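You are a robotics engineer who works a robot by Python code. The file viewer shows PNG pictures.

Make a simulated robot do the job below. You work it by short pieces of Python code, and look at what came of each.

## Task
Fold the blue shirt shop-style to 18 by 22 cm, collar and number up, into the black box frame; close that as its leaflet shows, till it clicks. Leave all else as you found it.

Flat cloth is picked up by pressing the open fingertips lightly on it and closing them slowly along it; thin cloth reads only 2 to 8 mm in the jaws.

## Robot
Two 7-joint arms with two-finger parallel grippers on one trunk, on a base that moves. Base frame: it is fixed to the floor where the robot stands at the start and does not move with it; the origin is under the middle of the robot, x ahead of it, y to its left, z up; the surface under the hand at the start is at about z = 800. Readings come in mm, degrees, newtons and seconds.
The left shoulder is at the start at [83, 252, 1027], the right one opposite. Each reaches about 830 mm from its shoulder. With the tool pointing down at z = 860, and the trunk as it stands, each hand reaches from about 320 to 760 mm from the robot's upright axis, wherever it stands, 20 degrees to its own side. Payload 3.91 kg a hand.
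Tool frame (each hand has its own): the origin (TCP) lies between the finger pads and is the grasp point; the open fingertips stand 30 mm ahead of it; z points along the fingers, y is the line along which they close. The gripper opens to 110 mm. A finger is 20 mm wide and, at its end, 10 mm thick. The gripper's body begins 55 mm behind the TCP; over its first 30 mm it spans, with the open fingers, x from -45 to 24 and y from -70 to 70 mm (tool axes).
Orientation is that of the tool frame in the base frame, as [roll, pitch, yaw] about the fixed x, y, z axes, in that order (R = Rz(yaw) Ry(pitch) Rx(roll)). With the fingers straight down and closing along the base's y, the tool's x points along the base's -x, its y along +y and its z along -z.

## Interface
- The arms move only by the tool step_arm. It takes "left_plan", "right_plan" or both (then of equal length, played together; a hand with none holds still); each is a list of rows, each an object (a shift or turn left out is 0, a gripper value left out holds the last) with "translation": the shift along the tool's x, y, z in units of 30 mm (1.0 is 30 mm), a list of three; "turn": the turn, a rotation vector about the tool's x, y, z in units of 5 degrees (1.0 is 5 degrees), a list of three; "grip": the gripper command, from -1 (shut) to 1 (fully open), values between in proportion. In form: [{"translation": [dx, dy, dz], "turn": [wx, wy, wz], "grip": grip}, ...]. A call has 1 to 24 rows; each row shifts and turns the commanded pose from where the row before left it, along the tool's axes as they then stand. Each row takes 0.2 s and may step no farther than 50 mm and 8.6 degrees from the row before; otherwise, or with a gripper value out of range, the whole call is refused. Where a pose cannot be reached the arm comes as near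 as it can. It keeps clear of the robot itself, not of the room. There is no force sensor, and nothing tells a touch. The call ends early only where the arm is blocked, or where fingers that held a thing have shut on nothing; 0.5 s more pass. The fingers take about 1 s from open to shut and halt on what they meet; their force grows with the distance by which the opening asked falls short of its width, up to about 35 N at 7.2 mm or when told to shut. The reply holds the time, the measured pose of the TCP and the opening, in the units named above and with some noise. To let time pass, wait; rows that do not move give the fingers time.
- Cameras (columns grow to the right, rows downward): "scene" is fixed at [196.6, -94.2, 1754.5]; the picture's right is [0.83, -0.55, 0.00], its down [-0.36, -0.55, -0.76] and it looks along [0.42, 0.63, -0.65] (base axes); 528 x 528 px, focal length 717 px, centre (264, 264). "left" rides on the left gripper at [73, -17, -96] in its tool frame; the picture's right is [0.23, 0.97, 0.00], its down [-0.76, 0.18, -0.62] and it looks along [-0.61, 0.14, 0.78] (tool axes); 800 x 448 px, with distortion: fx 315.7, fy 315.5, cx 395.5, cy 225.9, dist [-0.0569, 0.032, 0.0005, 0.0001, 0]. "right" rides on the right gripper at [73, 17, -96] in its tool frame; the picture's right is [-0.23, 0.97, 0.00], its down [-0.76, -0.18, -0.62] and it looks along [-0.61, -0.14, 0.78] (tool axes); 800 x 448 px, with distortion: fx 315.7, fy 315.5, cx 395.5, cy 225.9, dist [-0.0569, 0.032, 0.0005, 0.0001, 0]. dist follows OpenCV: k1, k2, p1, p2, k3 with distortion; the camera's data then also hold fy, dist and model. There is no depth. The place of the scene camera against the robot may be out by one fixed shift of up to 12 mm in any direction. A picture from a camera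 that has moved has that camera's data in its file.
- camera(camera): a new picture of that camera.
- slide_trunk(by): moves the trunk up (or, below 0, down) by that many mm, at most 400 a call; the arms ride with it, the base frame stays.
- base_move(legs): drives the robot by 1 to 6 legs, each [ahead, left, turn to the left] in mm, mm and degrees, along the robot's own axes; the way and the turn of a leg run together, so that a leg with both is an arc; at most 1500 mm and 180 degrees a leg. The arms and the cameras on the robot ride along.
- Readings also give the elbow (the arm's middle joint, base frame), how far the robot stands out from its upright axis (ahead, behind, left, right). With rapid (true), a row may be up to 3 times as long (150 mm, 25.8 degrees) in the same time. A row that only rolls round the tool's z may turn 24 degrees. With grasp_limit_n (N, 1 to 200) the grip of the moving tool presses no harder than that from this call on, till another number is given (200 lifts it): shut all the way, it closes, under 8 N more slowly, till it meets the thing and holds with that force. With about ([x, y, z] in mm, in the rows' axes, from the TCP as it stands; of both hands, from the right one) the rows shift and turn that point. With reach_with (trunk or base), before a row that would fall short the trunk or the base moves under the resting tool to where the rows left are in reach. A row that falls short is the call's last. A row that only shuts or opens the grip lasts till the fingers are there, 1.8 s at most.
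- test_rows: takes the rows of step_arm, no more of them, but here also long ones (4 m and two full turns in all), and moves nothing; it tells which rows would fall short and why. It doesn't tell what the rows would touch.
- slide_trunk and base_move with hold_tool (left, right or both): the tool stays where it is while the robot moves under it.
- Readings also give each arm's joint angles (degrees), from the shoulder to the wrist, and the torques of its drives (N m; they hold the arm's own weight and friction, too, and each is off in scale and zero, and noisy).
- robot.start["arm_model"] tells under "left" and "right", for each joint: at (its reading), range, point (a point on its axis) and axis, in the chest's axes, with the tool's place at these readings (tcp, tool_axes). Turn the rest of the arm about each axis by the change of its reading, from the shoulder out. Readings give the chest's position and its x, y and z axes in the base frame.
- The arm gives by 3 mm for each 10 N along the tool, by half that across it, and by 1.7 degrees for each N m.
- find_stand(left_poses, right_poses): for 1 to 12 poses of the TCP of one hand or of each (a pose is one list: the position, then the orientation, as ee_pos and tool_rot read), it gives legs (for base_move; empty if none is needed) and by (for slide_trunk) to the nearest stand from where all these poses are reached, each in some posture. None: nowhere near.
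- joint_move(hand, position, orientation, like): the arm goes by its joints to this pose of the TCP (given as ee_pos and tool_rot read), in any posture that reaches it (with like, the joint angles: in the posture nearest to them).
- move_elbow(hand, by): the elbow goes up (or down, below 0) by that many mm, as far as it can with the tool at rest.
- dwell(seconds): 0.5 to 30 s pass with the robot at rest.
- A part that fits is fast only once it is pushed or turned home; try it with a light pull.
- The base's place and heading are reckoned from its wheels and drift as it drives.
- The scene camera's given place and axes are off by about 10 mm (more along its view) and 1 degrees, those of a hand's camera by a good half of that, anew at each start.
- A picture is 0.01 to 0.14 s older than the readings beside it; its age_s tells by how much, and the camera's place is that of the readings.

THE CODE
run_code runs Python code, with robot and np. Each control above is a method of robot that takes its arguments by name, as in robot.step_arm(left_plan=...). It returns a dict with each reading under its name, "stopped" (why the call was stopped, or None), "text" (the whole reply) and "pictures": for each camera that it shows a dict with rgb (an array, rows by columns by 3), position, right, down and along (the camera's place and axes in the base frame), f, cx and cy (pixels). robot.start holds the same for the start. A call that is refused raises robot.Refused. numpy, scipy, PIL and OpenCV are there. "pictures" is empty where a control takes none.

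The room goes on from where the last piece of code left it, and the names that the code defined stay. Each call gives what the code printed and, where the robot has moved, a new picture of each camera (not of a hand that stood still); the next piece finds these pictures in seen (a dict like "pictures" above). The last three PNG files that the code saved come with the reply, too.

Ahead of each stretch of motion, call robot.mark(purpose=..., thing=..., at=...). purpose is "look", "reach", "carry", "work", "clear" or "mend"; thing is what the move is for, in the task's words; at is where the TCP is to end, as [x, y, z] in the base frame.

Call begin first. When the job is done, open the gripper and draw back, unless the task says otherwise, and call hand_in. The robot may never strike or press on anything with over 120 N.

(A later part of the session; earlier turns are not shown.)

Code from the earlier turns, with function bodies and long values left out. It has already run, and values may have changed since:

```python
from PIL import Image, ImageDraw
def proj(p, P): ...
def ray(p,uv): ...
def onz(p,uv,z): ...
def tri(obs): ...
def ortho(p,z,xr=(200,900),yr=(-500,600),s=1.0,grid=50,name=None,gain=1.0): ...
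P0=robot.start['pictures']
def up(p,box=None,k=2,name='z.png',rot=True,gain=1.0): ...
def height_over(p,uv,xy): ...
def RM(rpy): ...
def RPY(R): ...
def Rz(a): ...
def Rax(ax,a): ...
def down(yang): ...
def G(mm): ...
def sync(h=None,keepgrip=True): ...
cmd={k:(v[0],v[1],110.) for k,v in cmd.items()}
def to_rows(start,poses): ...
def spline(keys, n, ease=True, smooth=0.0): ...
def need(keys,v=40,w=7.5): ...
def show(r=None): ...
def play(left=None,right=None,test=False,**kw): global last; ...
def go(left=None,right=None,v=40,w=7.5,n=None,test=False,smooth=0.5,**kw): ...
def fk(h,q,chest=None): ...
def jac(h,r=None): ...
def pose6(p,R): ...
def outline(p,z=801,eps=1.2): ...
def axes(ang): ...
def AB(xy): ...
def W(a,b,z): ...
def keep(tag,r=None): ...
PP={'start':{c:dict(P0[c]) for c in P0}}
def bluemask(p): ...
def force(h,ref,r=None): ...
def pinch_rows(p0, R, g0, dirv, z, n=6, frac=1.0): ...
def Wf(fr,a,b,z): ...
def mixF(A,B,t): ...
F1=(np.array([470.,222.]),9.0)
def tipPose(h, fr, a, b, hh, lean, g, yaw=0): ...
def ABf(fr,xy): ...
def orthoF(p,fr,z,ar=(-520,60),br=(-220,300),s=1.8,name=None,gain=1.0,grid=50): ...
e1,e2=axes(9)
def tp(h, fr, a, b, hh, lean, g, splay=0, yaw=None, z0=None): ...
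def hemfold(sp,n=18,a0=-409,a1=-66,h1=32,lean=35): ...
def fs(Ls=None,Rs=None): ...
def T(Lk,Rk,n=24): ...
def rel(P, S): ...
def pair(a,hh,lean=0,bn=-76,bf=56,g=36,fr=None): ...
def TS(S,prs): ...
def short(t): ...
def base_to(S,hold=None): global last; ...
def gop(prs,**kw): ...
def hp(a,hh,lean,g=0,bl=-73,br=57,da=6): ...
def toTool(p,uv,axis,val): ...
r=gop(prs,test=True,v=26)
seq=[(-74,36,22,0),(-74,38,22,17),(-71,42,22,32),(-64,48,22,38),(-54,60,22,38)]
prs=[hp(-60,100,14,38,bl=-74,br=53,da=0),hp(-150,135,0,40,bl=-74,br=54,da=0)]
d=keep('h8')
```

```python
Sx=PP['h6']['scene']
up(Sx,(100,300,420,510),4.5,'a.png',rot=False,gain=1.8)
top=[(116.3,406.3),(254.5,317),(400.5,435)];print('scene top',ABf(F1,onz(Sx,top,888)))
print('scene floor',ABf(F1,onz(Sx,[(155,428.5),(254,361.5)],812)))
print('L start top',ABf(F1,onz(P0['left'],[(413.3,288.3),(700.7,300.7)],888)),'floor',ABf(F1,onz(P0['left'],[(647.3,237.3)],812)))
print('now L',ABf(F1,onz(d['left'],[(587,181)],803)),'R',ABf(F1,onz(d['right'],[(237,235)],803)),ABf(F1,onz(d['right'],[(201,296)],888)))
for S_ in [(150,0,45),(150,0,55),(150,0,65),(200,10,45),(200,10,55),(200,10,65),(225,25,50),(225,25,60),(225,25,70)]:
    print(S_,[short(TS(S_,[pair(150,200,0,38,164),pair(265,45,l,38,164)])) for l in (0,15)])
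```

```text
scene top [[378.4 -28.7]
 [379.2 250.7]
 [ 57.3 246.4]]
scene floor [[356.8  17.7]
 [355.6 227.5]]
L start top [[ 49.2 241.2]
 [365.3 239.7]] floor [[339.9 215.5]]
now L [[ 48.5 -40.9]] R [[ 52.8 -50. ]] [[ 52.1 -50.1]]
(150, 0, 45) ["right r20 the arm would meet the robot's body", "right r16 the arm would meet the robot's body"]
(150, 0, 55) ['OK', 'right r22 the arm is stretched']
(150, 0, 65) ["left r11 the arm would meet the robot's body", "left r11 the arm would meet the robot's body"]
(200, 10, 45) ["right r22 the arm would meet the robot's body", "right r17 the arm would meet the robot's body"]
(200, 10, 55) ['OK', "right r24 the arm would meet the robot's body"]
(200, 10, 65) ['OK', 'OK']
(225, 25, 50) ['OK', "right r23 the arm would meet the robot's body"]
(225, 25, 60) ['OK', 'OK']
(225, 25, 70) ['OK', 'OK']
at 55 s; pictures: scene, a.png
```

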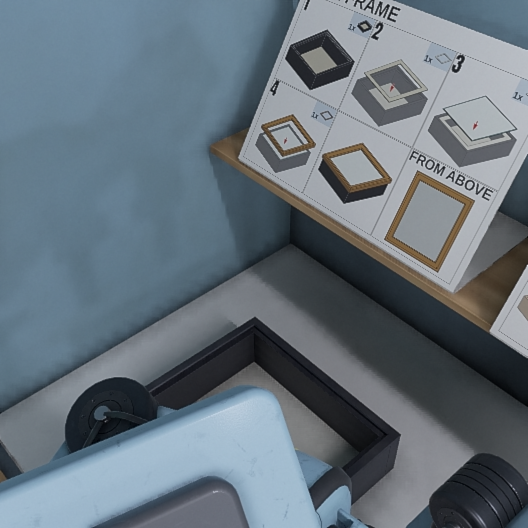

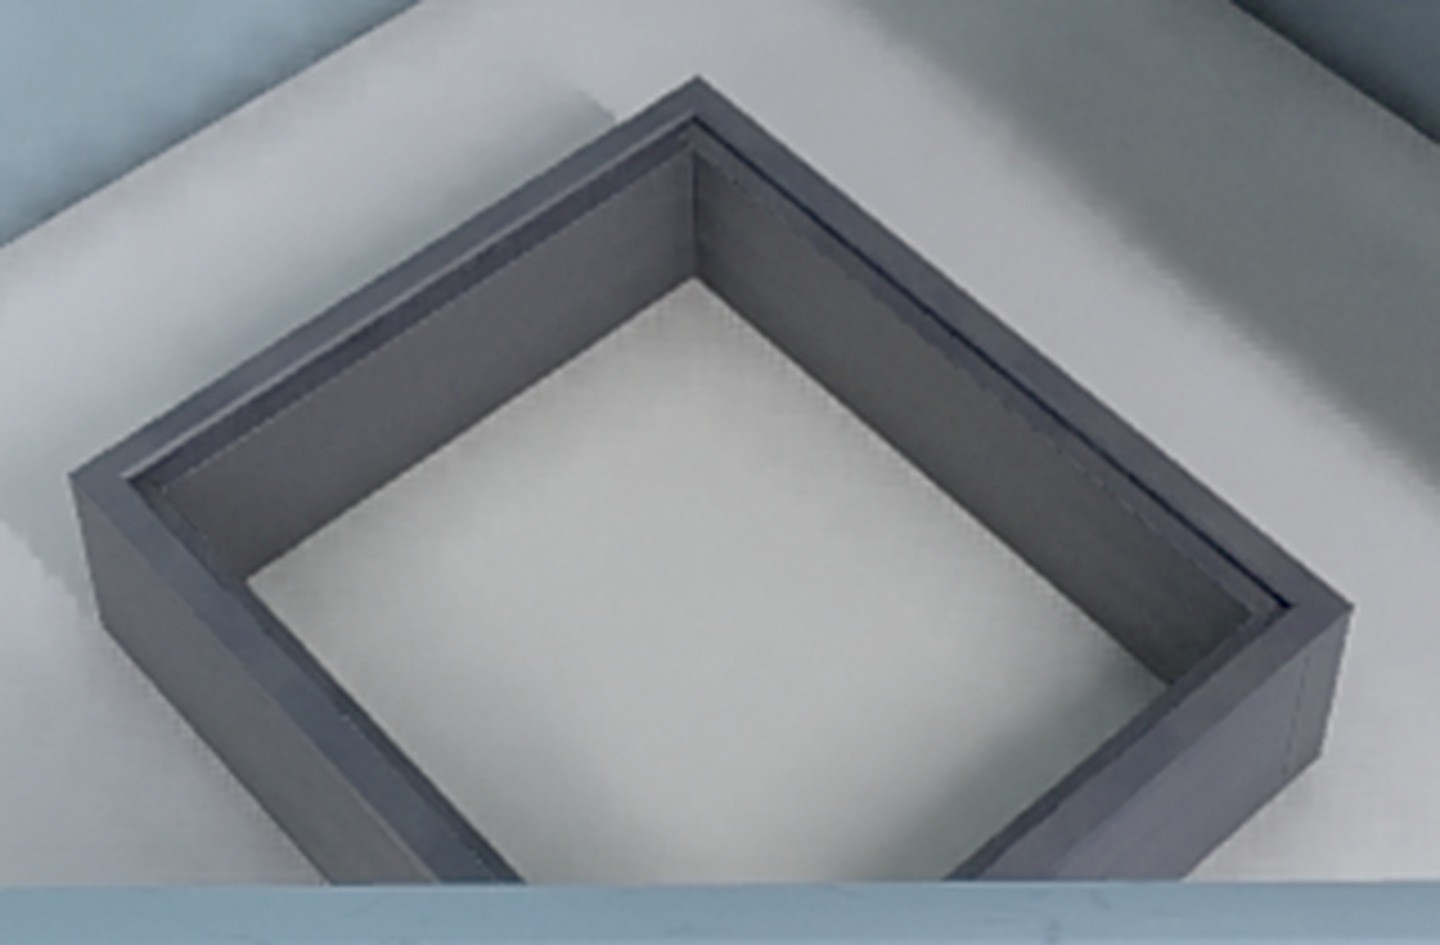

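```python
up(PP['d1']['left'],(0,0,330,170),4,'a.png',rot=False,gain=1.2)
up(PP['f1']['left'],(0,0,230,240),4,'b.png',rot=False,gain=1.2)
up(PP['h5']['left'],(0,0,230,170),5,'c.png',rot=False,gain=1.2)
for k in ('d1','f1','f2','h5','h2'): print(k,PP[k]['left']['position'])
```

```text
d1 [273.5 122.6 940.7]
f1 [533.1 163.5 935.4]
f2 [555.4 167.3 943.5]
h5 [ 439.5  240.4 1100.7]
h2 [345.9 123.2 933.4]
at 55 s; pictures: a.png, b.png, c.png
```

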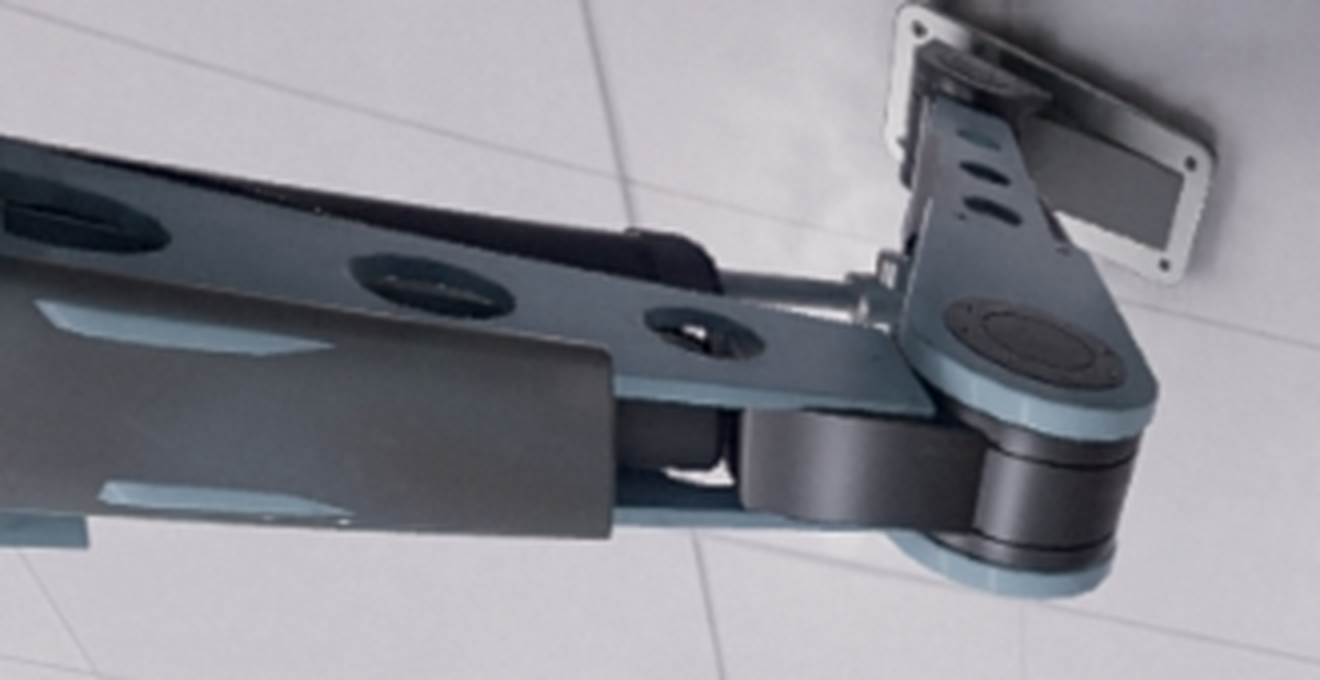

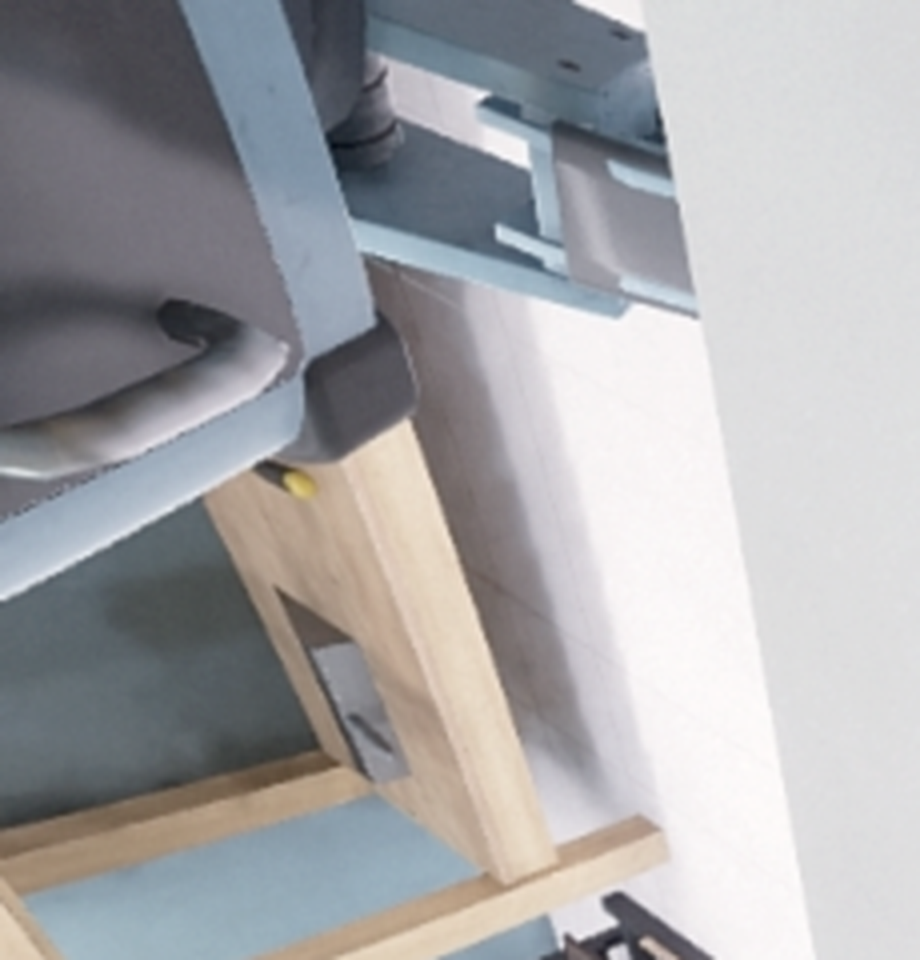

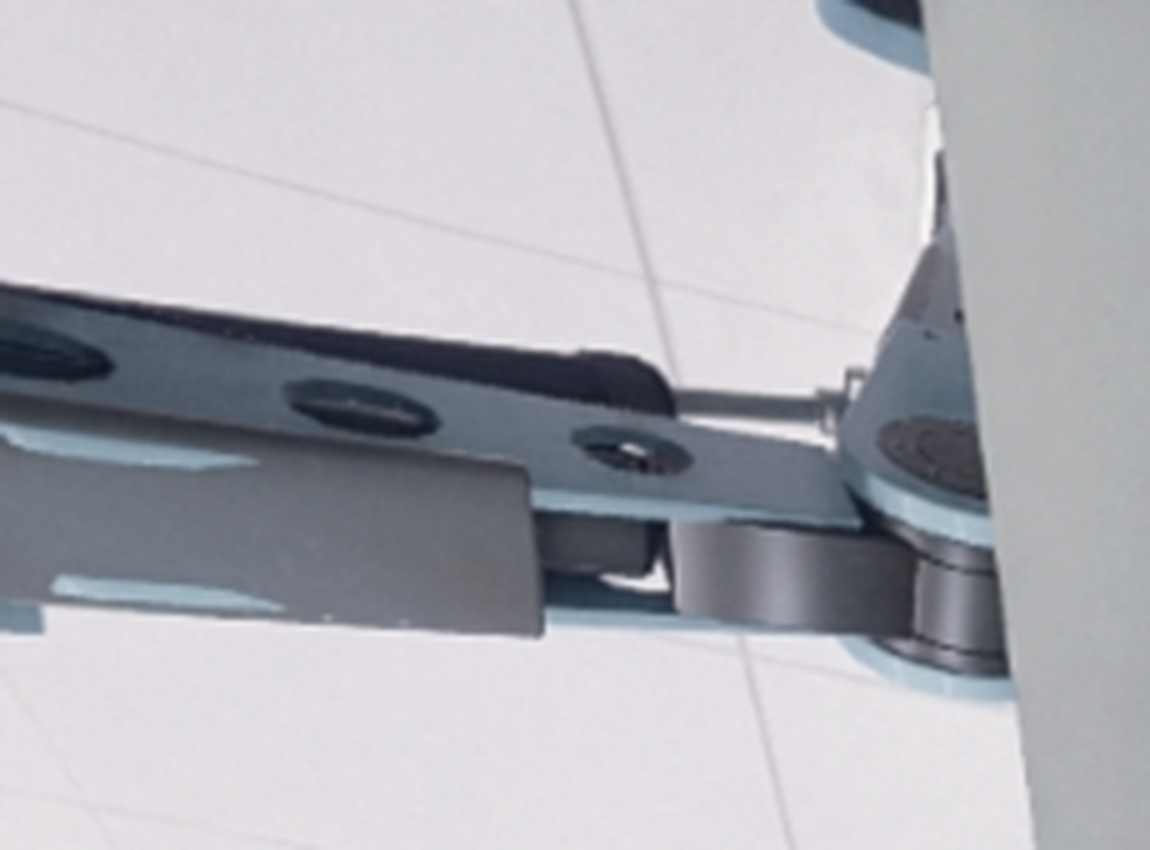

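```python
A=PP['d1']['left'];B=PP['h5']['left'];C=PP['f1']['left'];D_=PP['f2']['left']
print('knee disc',tri([(A,(1035/4,342/4)),(PP['h2']['left'],(183,33))]))
print('thigh cover corner',tri([(A,(610/4,538/4)),(B,(542/5,637/5))]))
print('hip plate corner',tri([(A,(88/4,548/4)),(B,(44/5,633/5)),(C,(625/4,317/4))]))
up(D_,(0,0,230,240),4,'b.png',rot=False,gain=1.2)
for y in (-150,-180,-210):
    dd=ray(C,(413/4,400/4))[0];o=C['position'];print('chest corner if y',y,o+dd*(y-o[1])/dd[1])
```

```text
knee disc (array([131.9, -72.2, 449.4]), [0.9688499674145198, 1.040508043128331])
thigh cover corner (array([  47.7, -137.2,  566.1]), [1.44891749220953, 1.0379784494994584])
hip plate corner (array([ -60.4, -166.8,  608.1]), [1.7624974058009835, 1.2957750384683087, 0.21924663706117525])
chest corner if y -150 [  11.5 -150.   722.8]
chest corner if y -180 [ -38.4 -180.   702.4]
chest corner if y -210 [ -88.3 -210.   682.1]
at 55 s; pictures: b.png
```

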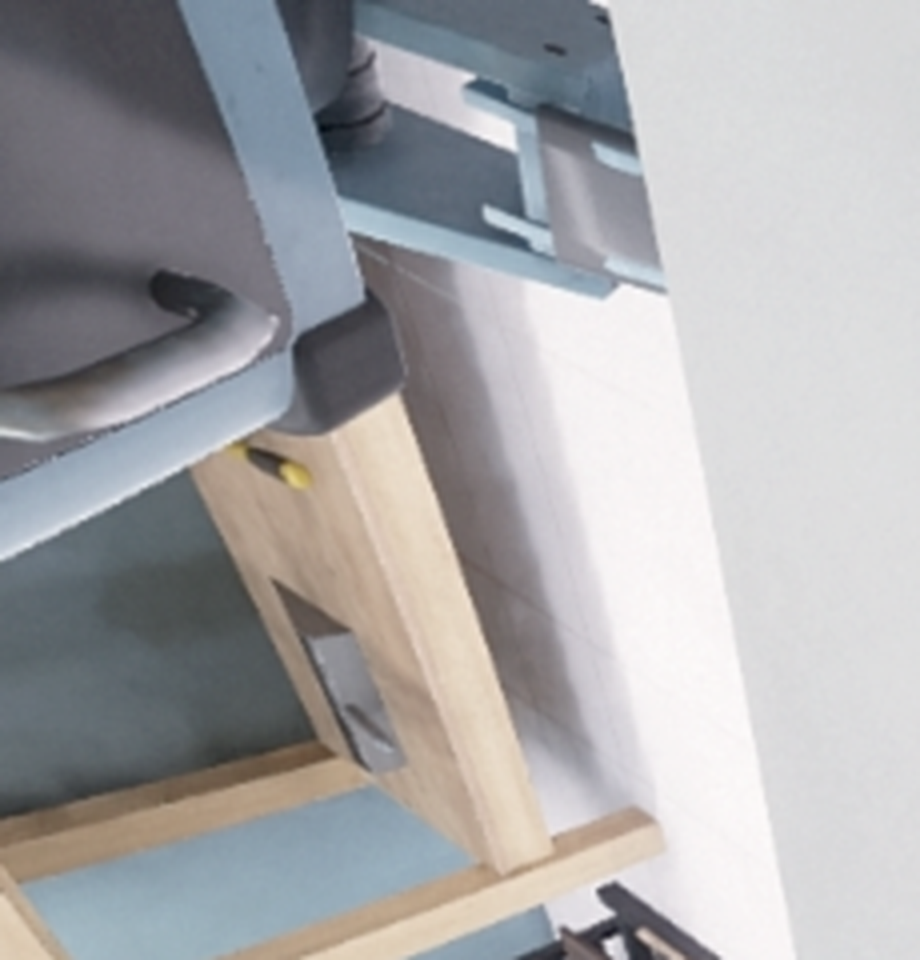

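```python
def fp(a,hh,lean,g,bl=-72,br=52,da=8): return tp('left',F1,a,bl,hh,lean,g),tp('right',F1,a+da,br,hh,lean,g)
prs=[fp(-205,90,-3,40),fp(-215,40,-6,40)]
r=gop(prs,test=True,v=30)
if 'every row' in r['text']:
    robot.mark(purpose='reach',thing='folded blue shirt, at its fold',at=[float(x) for x in fp(-215,6,-6,40)[0][0]])
    gop(prs,v=30);show();d=keep('h9')
    for c in ('left','right'): orthoF(d[c],F1,814,ar=(-300,50),br=(-150,150),s=2.6,gain=1.3,name=f'{c}.png',grid=25)
```

```text
every row is in reach
left [432.7, -4.9, 874.6] [174.1, -0.3, -170.9] open 41.0 err [-0.3 -0.2 -0.2] elbow [350.8, 271.2, 1092.9]
    q [136.7, -10.3, -93.0, 97.1, 101.6, -89.3, 88.4] tau [13.97, 1.86, 8.9, -1.38, 0.07, -0.2, -0.02]
right [554.0, 22.3, 876.5] [-174.3, 0.0, 8.9] open 41.0 err [-0.2 -0.3  0.7] elbow [575.9, -300.1, 1119.0]
    q [146.6, 40.6, -109.4, 116.7, -76.9, 73.0, 90.2] tau [16.16, -2.97, 8.06, -3.23, 0.07, -0.32, 0.07]
t 57.1 stopped None base [73.5, -55.9, 27.2] chest [130.6, -25.2, 1037.1] [0.735, 0.3765, -0.564] [-287.0, 227.0]
at 57 s; pictures: scene, right, left, left.png, right.png
```

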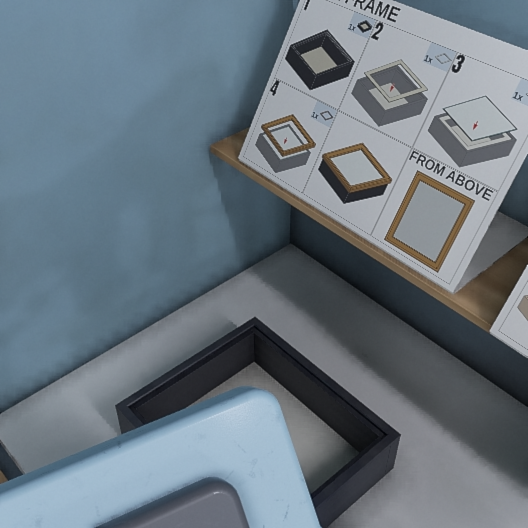

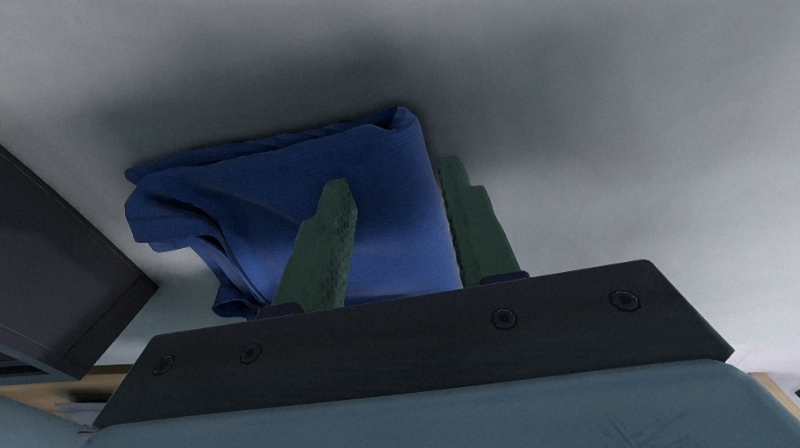

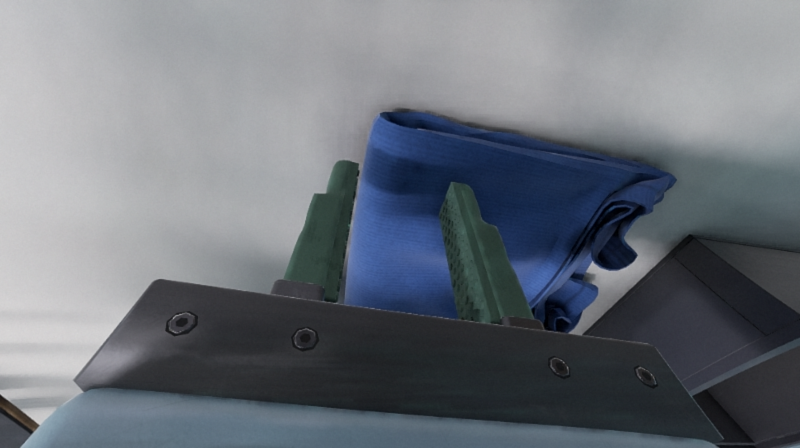

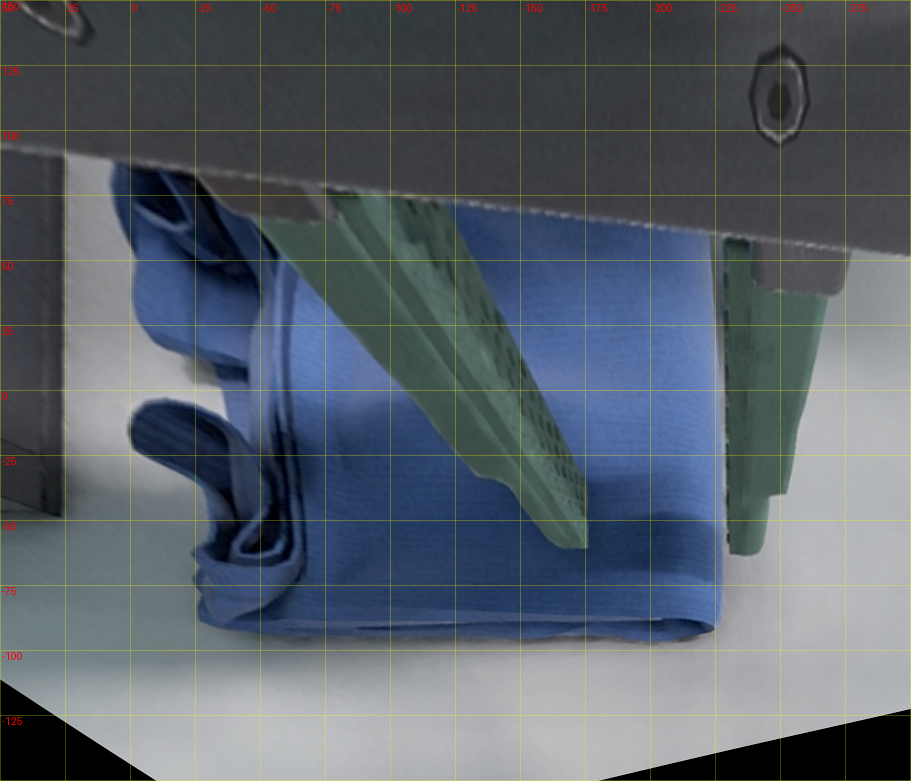

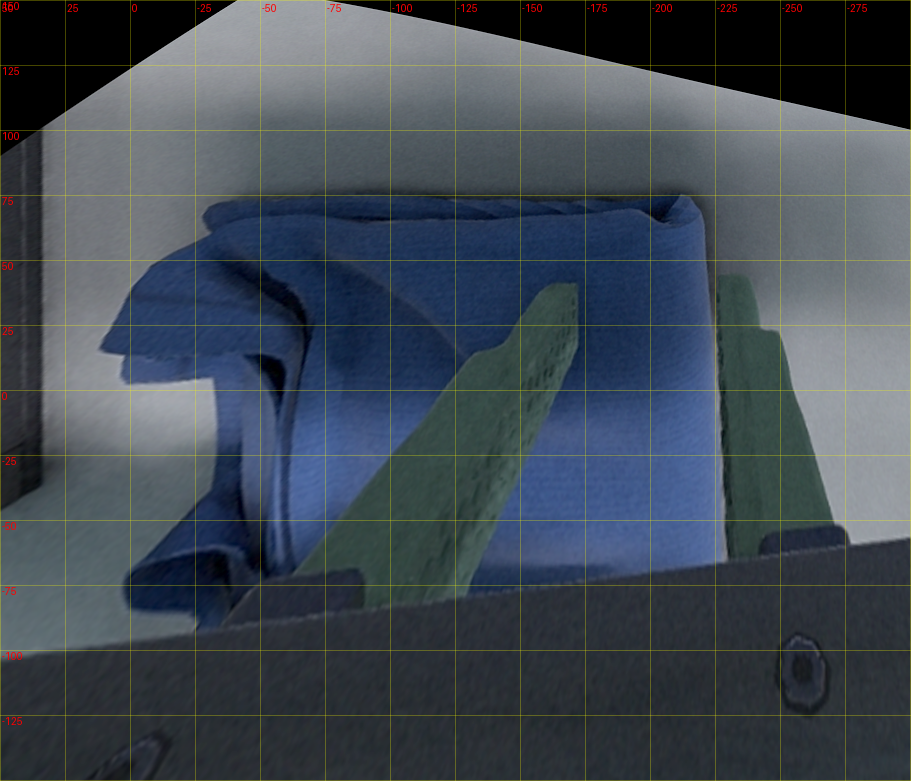

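```python
gop([fp(-212,22,-6,40,bl=-73,br=54,da=6),fp(-212,3,-6,40,bl=-73,br=54,da=6)],v=16);show();d=keep('h10')
```

```text
left [431.2, -1.6, 839.2] [174.0, -0.3, -170.9] open 41.0 err [-0.4  0.3  1.4] elbow [353.9, 272.1, 1078.1]
    q [134.1, -10.3, -97.2, 98.2, 98.6, -85.8, 89.1] tau [13.95, 0.8, 8.22, -0.9, 0.15, -0.03, 0.03]
right [555.9, 24.1, 840.8] [-174.2, -0.1, 9.0] open 41.0 err [-0.2  0.2  2. ] elbow [581.9, -294.0, 1101.9]
    q [142.6, 40.0, -111.4, 116.6, -81.7, 69.8, 91.1] tau [14.43, -1.83, 6.88, -2.34, -0.23, -0.44, 0.15]
t 58.3 stopped None base [73.5, -55.9, 27.2] chest [130.1, -25.4, 1038.0] [0.7355, 0.3768, -0.563] [-287.0, 227.0]
at 58 s; pictures: scene, right, left
```

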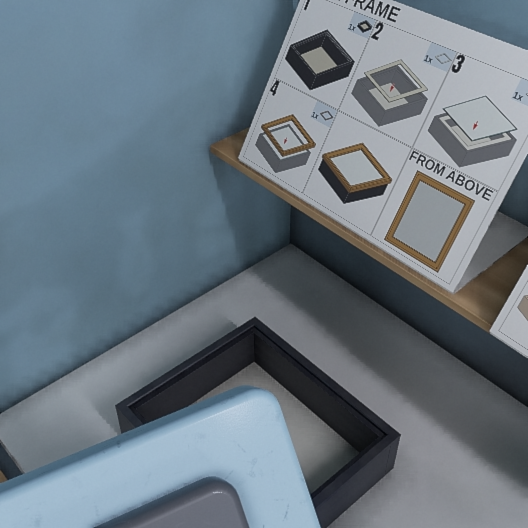

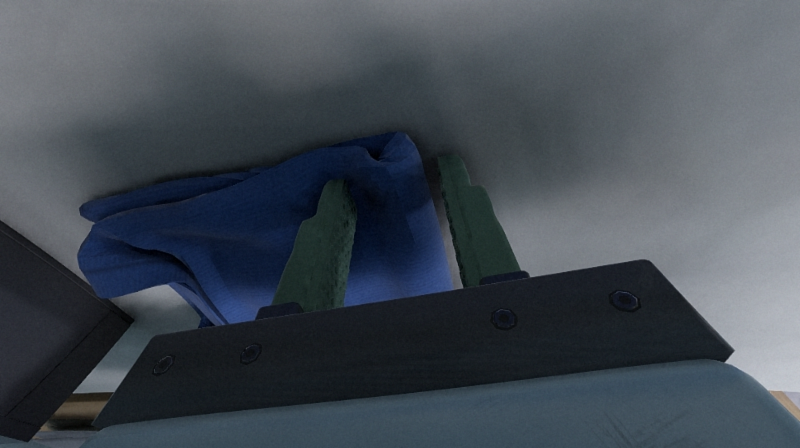

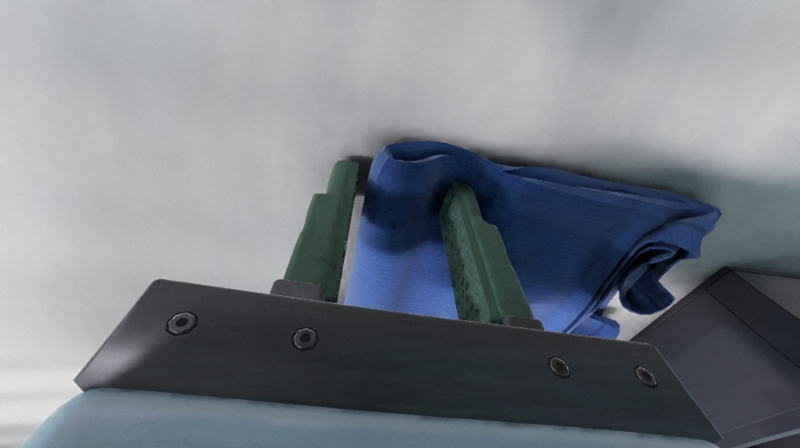

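```python
robot.mark(purpose='work',thing='folded blue shirt, pinch its fold',at=[float(x) for x in fp(-195,3,-6,0)[0][0]])
play(left=pinch_rows(cmd['left'][0],cmd['left'][1],41,e1,cmd['left'][0][2]+1.5,n=6,frac=0.9),right=pinch_rows(cmd['right'][0],cmd['right'][1],41,e1,cmd['right'][0][2]+2,n=6,frac=0.9))
show();d=keep('p4')
up(d['left'],(280,100,560,300),4,'a.png',rot=False,gain=1.4);up(d['right'],(260,100,540,300),4,'b.png',rot=False,gain=2)
```

```text
left [428.7, 12.8, 841.7] [174.1, 0.4, -171.0] open 8.4 err [-0.3 -1.3  2.4] elbow [350.1, 287.0, 1080.1]
    q [134.4, -7.6, -97.1, 101.0, 97.9, -85.7, 89.3] tau [13.13, 1.86, 7.09, -0.49, 0.21, -0.25, 0.05]
right [553.6, 39.1, 842.5] [-174.0, -0.2, 9.0] open 7.8 err [ 0.1 -0.8  1.7] elbow [583.0, -278.9, 1102.0]
    q [142.0, 37.6, -110.5, 114.9, -81.3, 69.7, 91.8] tau [15.8, -1.92, 7.64, -2.72, -0.39, -0.61, 0.14]
t 60.3 stopped None base [73.5, -55.9, 27.2] chest [130.0, -25.8, 1038.0] [0.7356, 0.3769, -0.5628] [-287.0, 227.0]
at 60 s; pictures: scene, right, left, a.png, b.png
```

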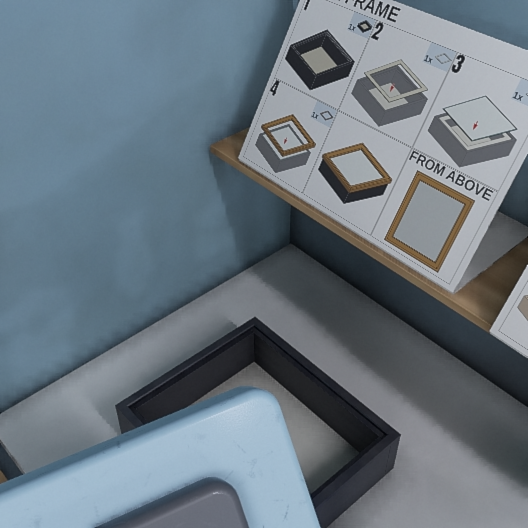

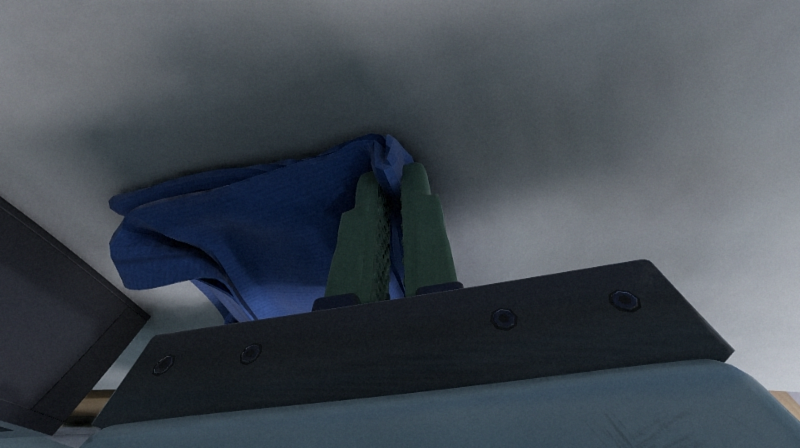

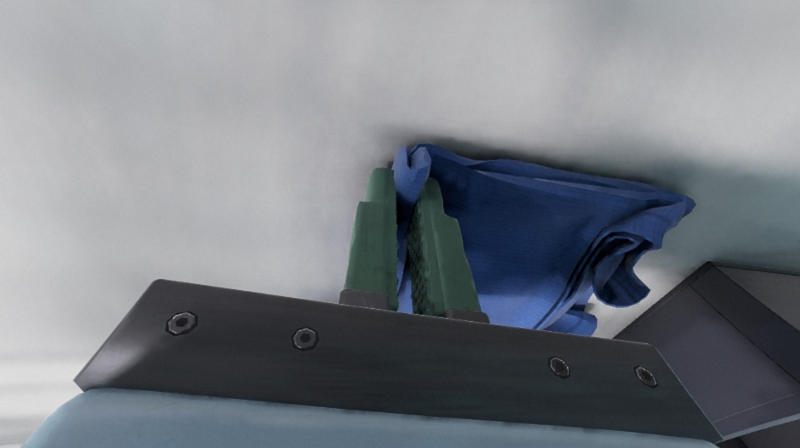

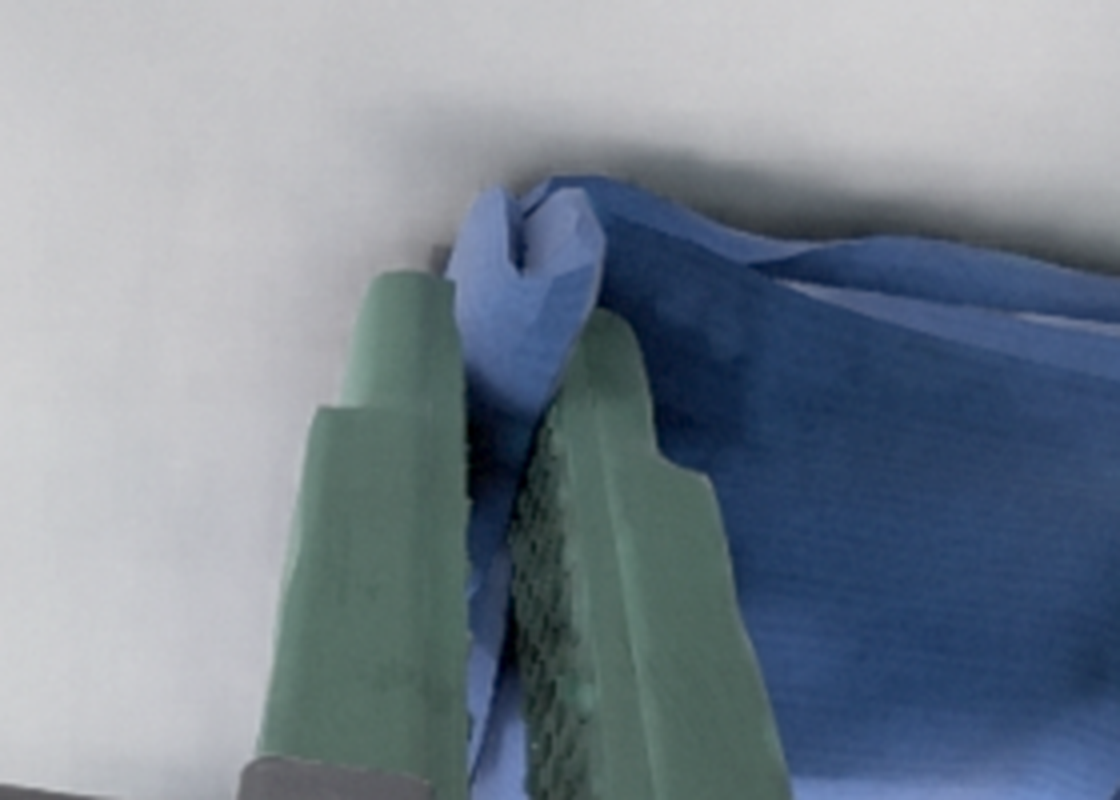

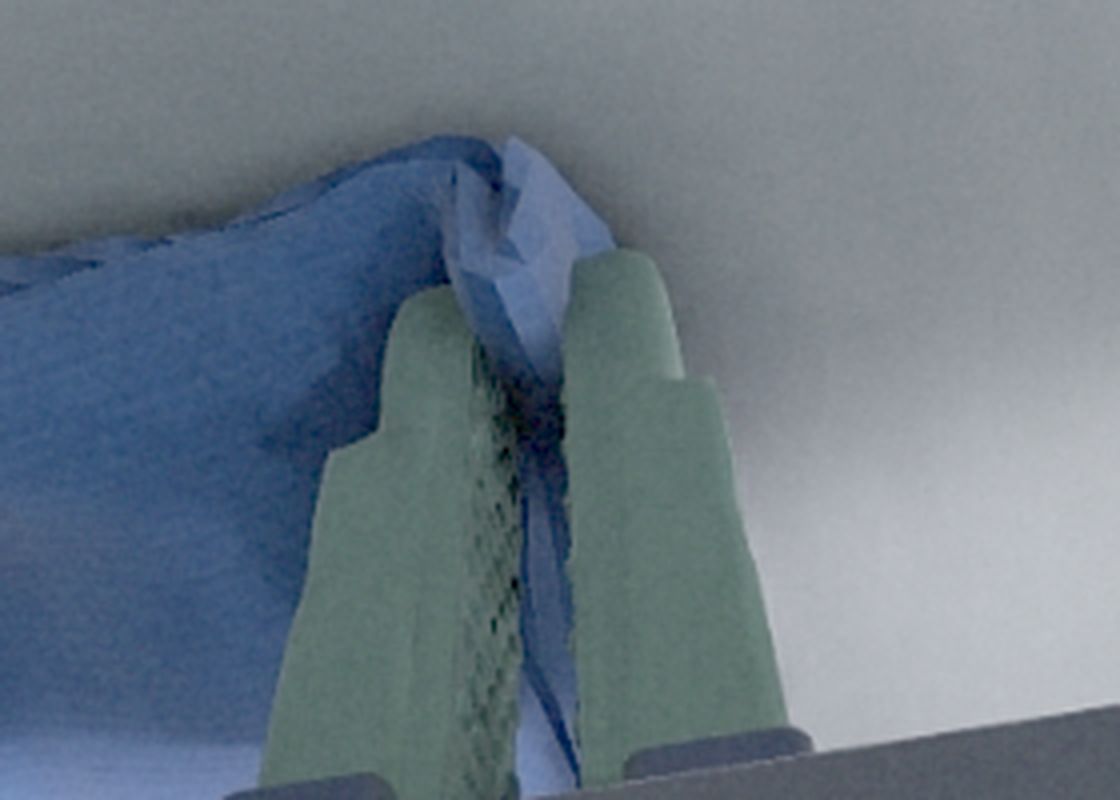

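```python
def cp(a,b,hh,lean=0,psi=9,g=0,sp=127,da=0,dh=0,fr=None,z0=None):
    c=Wf(fr or F1,a,b,0)[:2];f=(c,psi)
    return tp('left',f,-da/2,-sp/2,hh-dh/2,lean,g,z0=z0),tp('right',f,da/2,sp/2,hh+dh/2,lean,g,z0=z0)
print(ABf(F1,cmd['left'][0]+30*cmd['left'][1][:,2]),ABf(F1,cmd['right'][0]+30*cmd['right'][1][:,2]))
prs=[cp(-190,-9.5,25,-5,da=6),cp(-165,-9.5,90,-2,da=3,dh=-3),cp(-125,-2,165,0,psi=3,dh=-6),cp(-85,25,235,0,psi=-17,dh=-6)]
r=gop(prs,test=True,v=26,w=4)
if 'every row' in r['text']:
    robot.mark(purpose='carry',thing='folded blue shirt, into the black box frame',at=[float(x) for x in cp(265,99,45)[0][0]])
    gop(prs,v=26,w=4);show();d=keep('c1')
```

```text
[-195.8  -73. ] [-189.8   54. ]
every row is in reach
left [446.7, 160.3, 1073.0] [-179.8, 0.2, 162.9] open 8.1 err [-0.6 -0.2  0. ] elbow [268.0, 393.9, 1168.1]
    q [148.5, 15.2, -77.8, 94.0, 115.6, -105.4, 40.8] tau [16.38, 0.77, 8.12, -2.55, 0.12, -0.38, -0.03]
right [568.4, 124.5, 1068.3] [180.0, -0.1, -16.9] open 7.3 err [-0.3  1.1  0.3] elbow [536.0, -176.8, 1202.9]
    q [157.7, 16.9, -98.9, 79.1, -59.0, 97.5, 105.8] tau [18.24, 1.17, 6.84, -5.0, -0.47, -0.2, 0.15]
t 63.7 stopped None base [73.5, -55.9, 27.2] chest [130.2, -25.3, 1038.3] [0.7356, 0.3768, -0.5629] [-287.0, 227.0]
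at 64 s; pictures: scene, right, left
```

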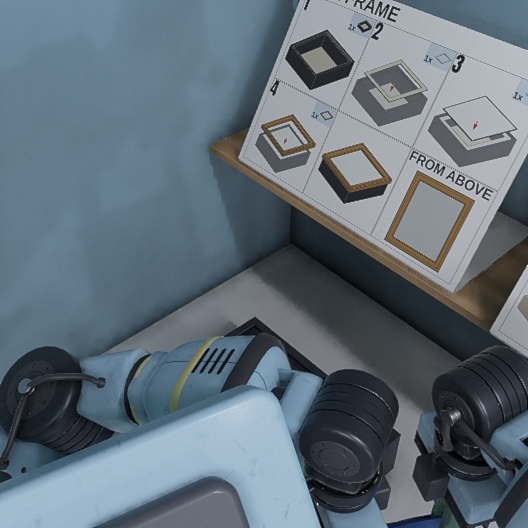

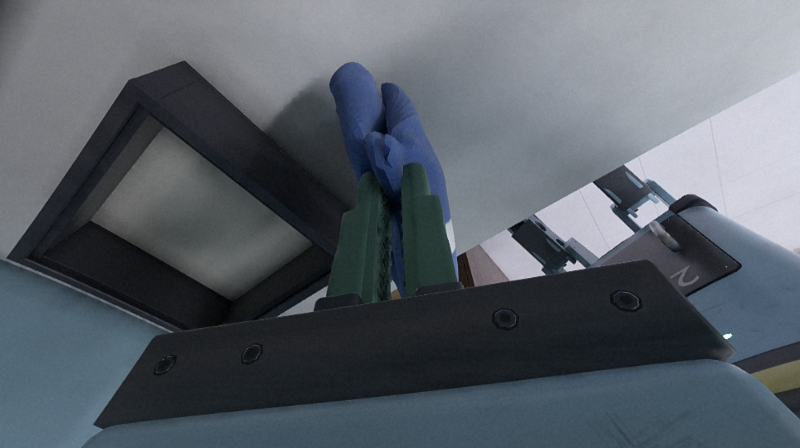

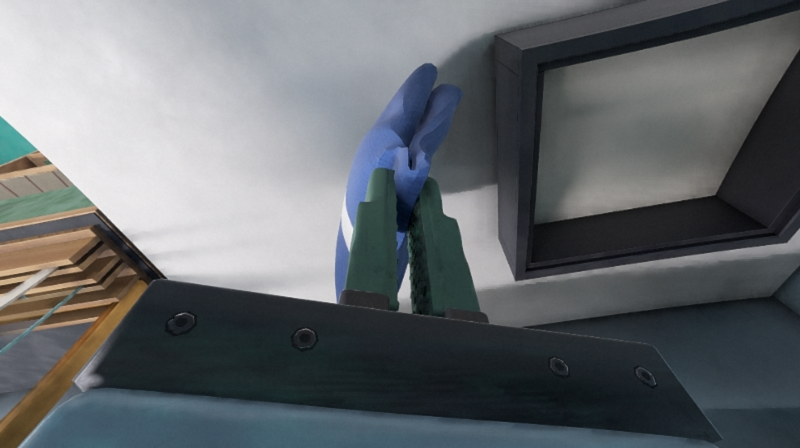

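```python
robot.mark(purpose='carry',thing='folded blue shirt, into the black box frame',at=[float(x) for x in cp(295,99,40)[0][0]])
last=robot.slide_trunk(by=110,hold_tool='both');sync();show()
Sb=tuple(last['robot x, y, heading'])
for a,b in [(0,80),(0,99),(20,99),(50,99)]:
    print((a,b),'B',short(TS(Sb,[cp(a,b,235,0,psi=5,dh=-6)])),end=' | ')
    for S_ in [(110,40,55),(120,50,50),(130,60,52),(140,40,56)]: print(S_,short(TS(S_,[cp(a,b,235,0,psi=5,dh=-6)])),end='; ')
    print()
for S_ in [(110,40,55),(120,50,50),(130,60,52),(140,40,56),(140,70,55),(160,60,55)]:
    print(S_,[short(TS(S_,[cp(110,99,200),cp(190,99,140,l/2),cp(260,99,75,l),cp(300,99,38,l)])) for l in (0,12)])
```

```text
left [447.1, 160.6, 1072.2] [-179.8, 0.1, 163.1] open 8.1 err [0. 0. 0.] elbow [260.0, 403.9, 1228.1]
    q [133.5, 17.5, -86.8, 101.2, 107.1, -94.6, 40.8] tau [17.4, 1.13, 9.36, -1.32, 0.33, -0.41, 0.04]
right [568.5, 124.1, 1067.1] [180.0, -0.1, -16.9] open 7.3 err [0. 0. 0.] elbow [542.1, -182.7, 1269.1]
    q [143.1, 18.1, -105.7, 85.6, -65.0, 85.5, 107.1] tau [19.79, 0.94, 7.92, -4.66, -0.33, -0.12, 0.14]
t 66.4 stopped None base [73.5, -55.9, 27.2] chest [113.0, -34.1, 1142.8] [0.7925, 0.4061, -0.455] [-397.0, 117.0]
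(0, 80) B OK | (110, 40, 55) left r19 the arm would meet the robot's body; (120, 50, 50) left r22 the arm would meet the robot's body; (130, 60, 52) left r21 the arm would meet the robot's body; (140, 40, 56) left r21 the arm would meet the robot's body; 
(0, 99) B OK | (110, 40, 55) left r18 the arm would meet the robot's body; (120, 50, 50) left r21 the arm would meet the robot's body; (130, 60, 52) left r20 the arm would meet the robot's body; (140, 40, 56) left r19 the arm would meet the robot's body; 
(20, 99) B right r22 the arm would meet the robot's body | (110, 40, 55) left r19 the arm would meet the robot's body; (120, 50, 50) left r23 the arm would meet the robot's body; (130, 60, 52) left r21 the arm would meet the robot's body; (140, 40, 56) left r21 the arm would meet the robot's body; 
(50, 99) B right r19 the arm would meet the robot's body | (110, 40, 55) left r21 the arm would meet the robot's body; (120, 50, 50) OK; (130, 60, 52) OK; (140, 40, 56) left r23 the arm would meet the robot's body; 
(110, 40, 55) ['OK', 'right r21 the arm is stretched']
(120, 50, 50) ['right r24 the arm is stretched', 'right r20 the arm is stretched']
(130, 60, 52) ['OK', 'right r22 the arm is stretched']
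(140, 40, 56) ['OK', 'right r22 the arm is stretched']
(140, 70, 55) ['OK', 'right r24 the arm is stretched']
(160, 60, 55) ['OK', 'right r24 the arm is stretched']
at 67 s; pictures: scene
```

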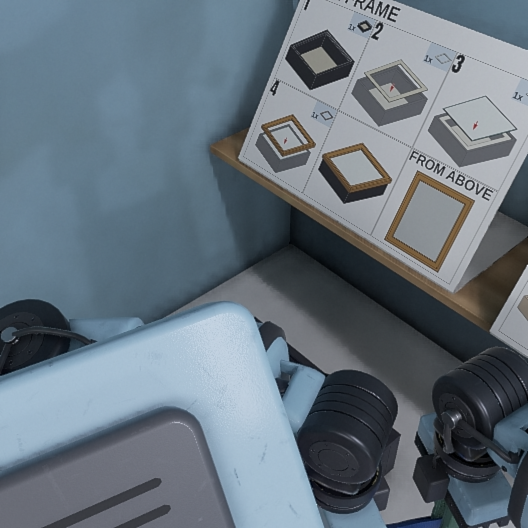

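```python
cands=[(140,65,53),(145,70,55),(150,70,57),(160,70,55)]
for a,b,psi in [(20,90,-17),(35,90,-17),(35,75,-10),(45,70,-12),(50,80,-17)]:
    print((a,b,psi),'B',short(TS(Sb,[cp(a,b,235,0,psi=psi,dh=-6)])),end=' | ')
    for S_ in cands: print(short(TS(S_,[cp(a,b,235,0,psi=psi,dh=-6)]))[:9],end='; ')
    print()
for S_ in cands:
    print(S_,[short(TS(S_,[cp(110,99,200),cp(190,99,140,l/2),cp(260,99,75,l),cp(e,99,38,l,da=-6)])) for l,e in ((0,300),(0,318),(6,300))])
```

```text
(20, 90, -17) B OK | left r24 ; left r22 ; left r21 ; left r24 ; 
(35, 90, -17) B right r24 the arm would meet the robot's body | OK; left r23 ; left r22 ; OK; 
(35, 75, -10) B OK | OK; OK; left r23 ; OK; 
(45, 70, -12) B right r24 the arm would meet the robot's body | OK; OK; OK; OK; 
(50, 80, -17) B right r23 the arm would meet the robot's body | OK; OK; OK; OK; 
(140, 65, 53) ['OK', 'OK', 'OK']
(145, 70, 55) ['OK', 'OK', 'OK']
(150, 70, 57) ['OK', 'OK', 'OK']
(160, 70, 55) ['OK', 'OK', 'OK']
at 67 s; pictures: scene
```

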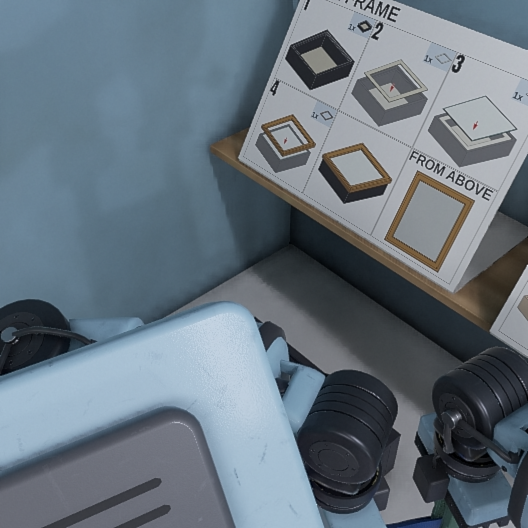

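```python
prs=[cp(-20,65,235,0,psi=-13,dh=-6),cp(34,78,235,0,psi=-10,dh=-6)]
r=gop(prs,test=True,v=24,w=4)
if 'every row' in r['text']:
    gop(prs,v=24,w=4);keep('c2');c0=dict(cmd)
    base_to((138,60,53),hold='both');show();print(cmd['left'][0]-c0['left'][0],cmd['right'][0]-c0['right'][0]);d=keep('c3')
    for c in ('left','right'): orthoF(d[c],F1,888,ar=(-100,420),br=(-120,320),s=1.8,gain=1.6,name=f'{c}.png')
```

```text
every row is in reach
left [478.1, 277.1, 1074.1] [179.7, -0.3, 170.3] open 8.1 err [0. 0. 0.] elbow [228.0, 453.0, 1230.8]
    q [134.1, -10.3, -84.5, 81.7, 106.3, -95.0, 30.8] tau [15.23, 3.82, 8.7, -1.34, 0.06, -0.2, 0.04]
right [603.1, 255.0, 1069.3] [179.9, 0.2, -10.0] open 7.3 err [0. 0. 0.] elbow [705.2, -25.0, 1182.2]
    q [128.7, 54.6, -81.6, 114.8, -75.8, 103.2, 125.4] tau [14.42, -1.9, 7.95, -2.86, -0.16, -0.24, 0.12]
t 74.3 stopped None base [132.5, 55.3, 52.7] chest [163.2, 94.9, 1143.0] [0.5355, 0.7118, -0.4545] [-397.0, 117.0]
[-1.1 -1.7  1.1] [-1.2 -1.8  1.3]
at 75 s; pictures: scene, right, left, left.png, right.png
```

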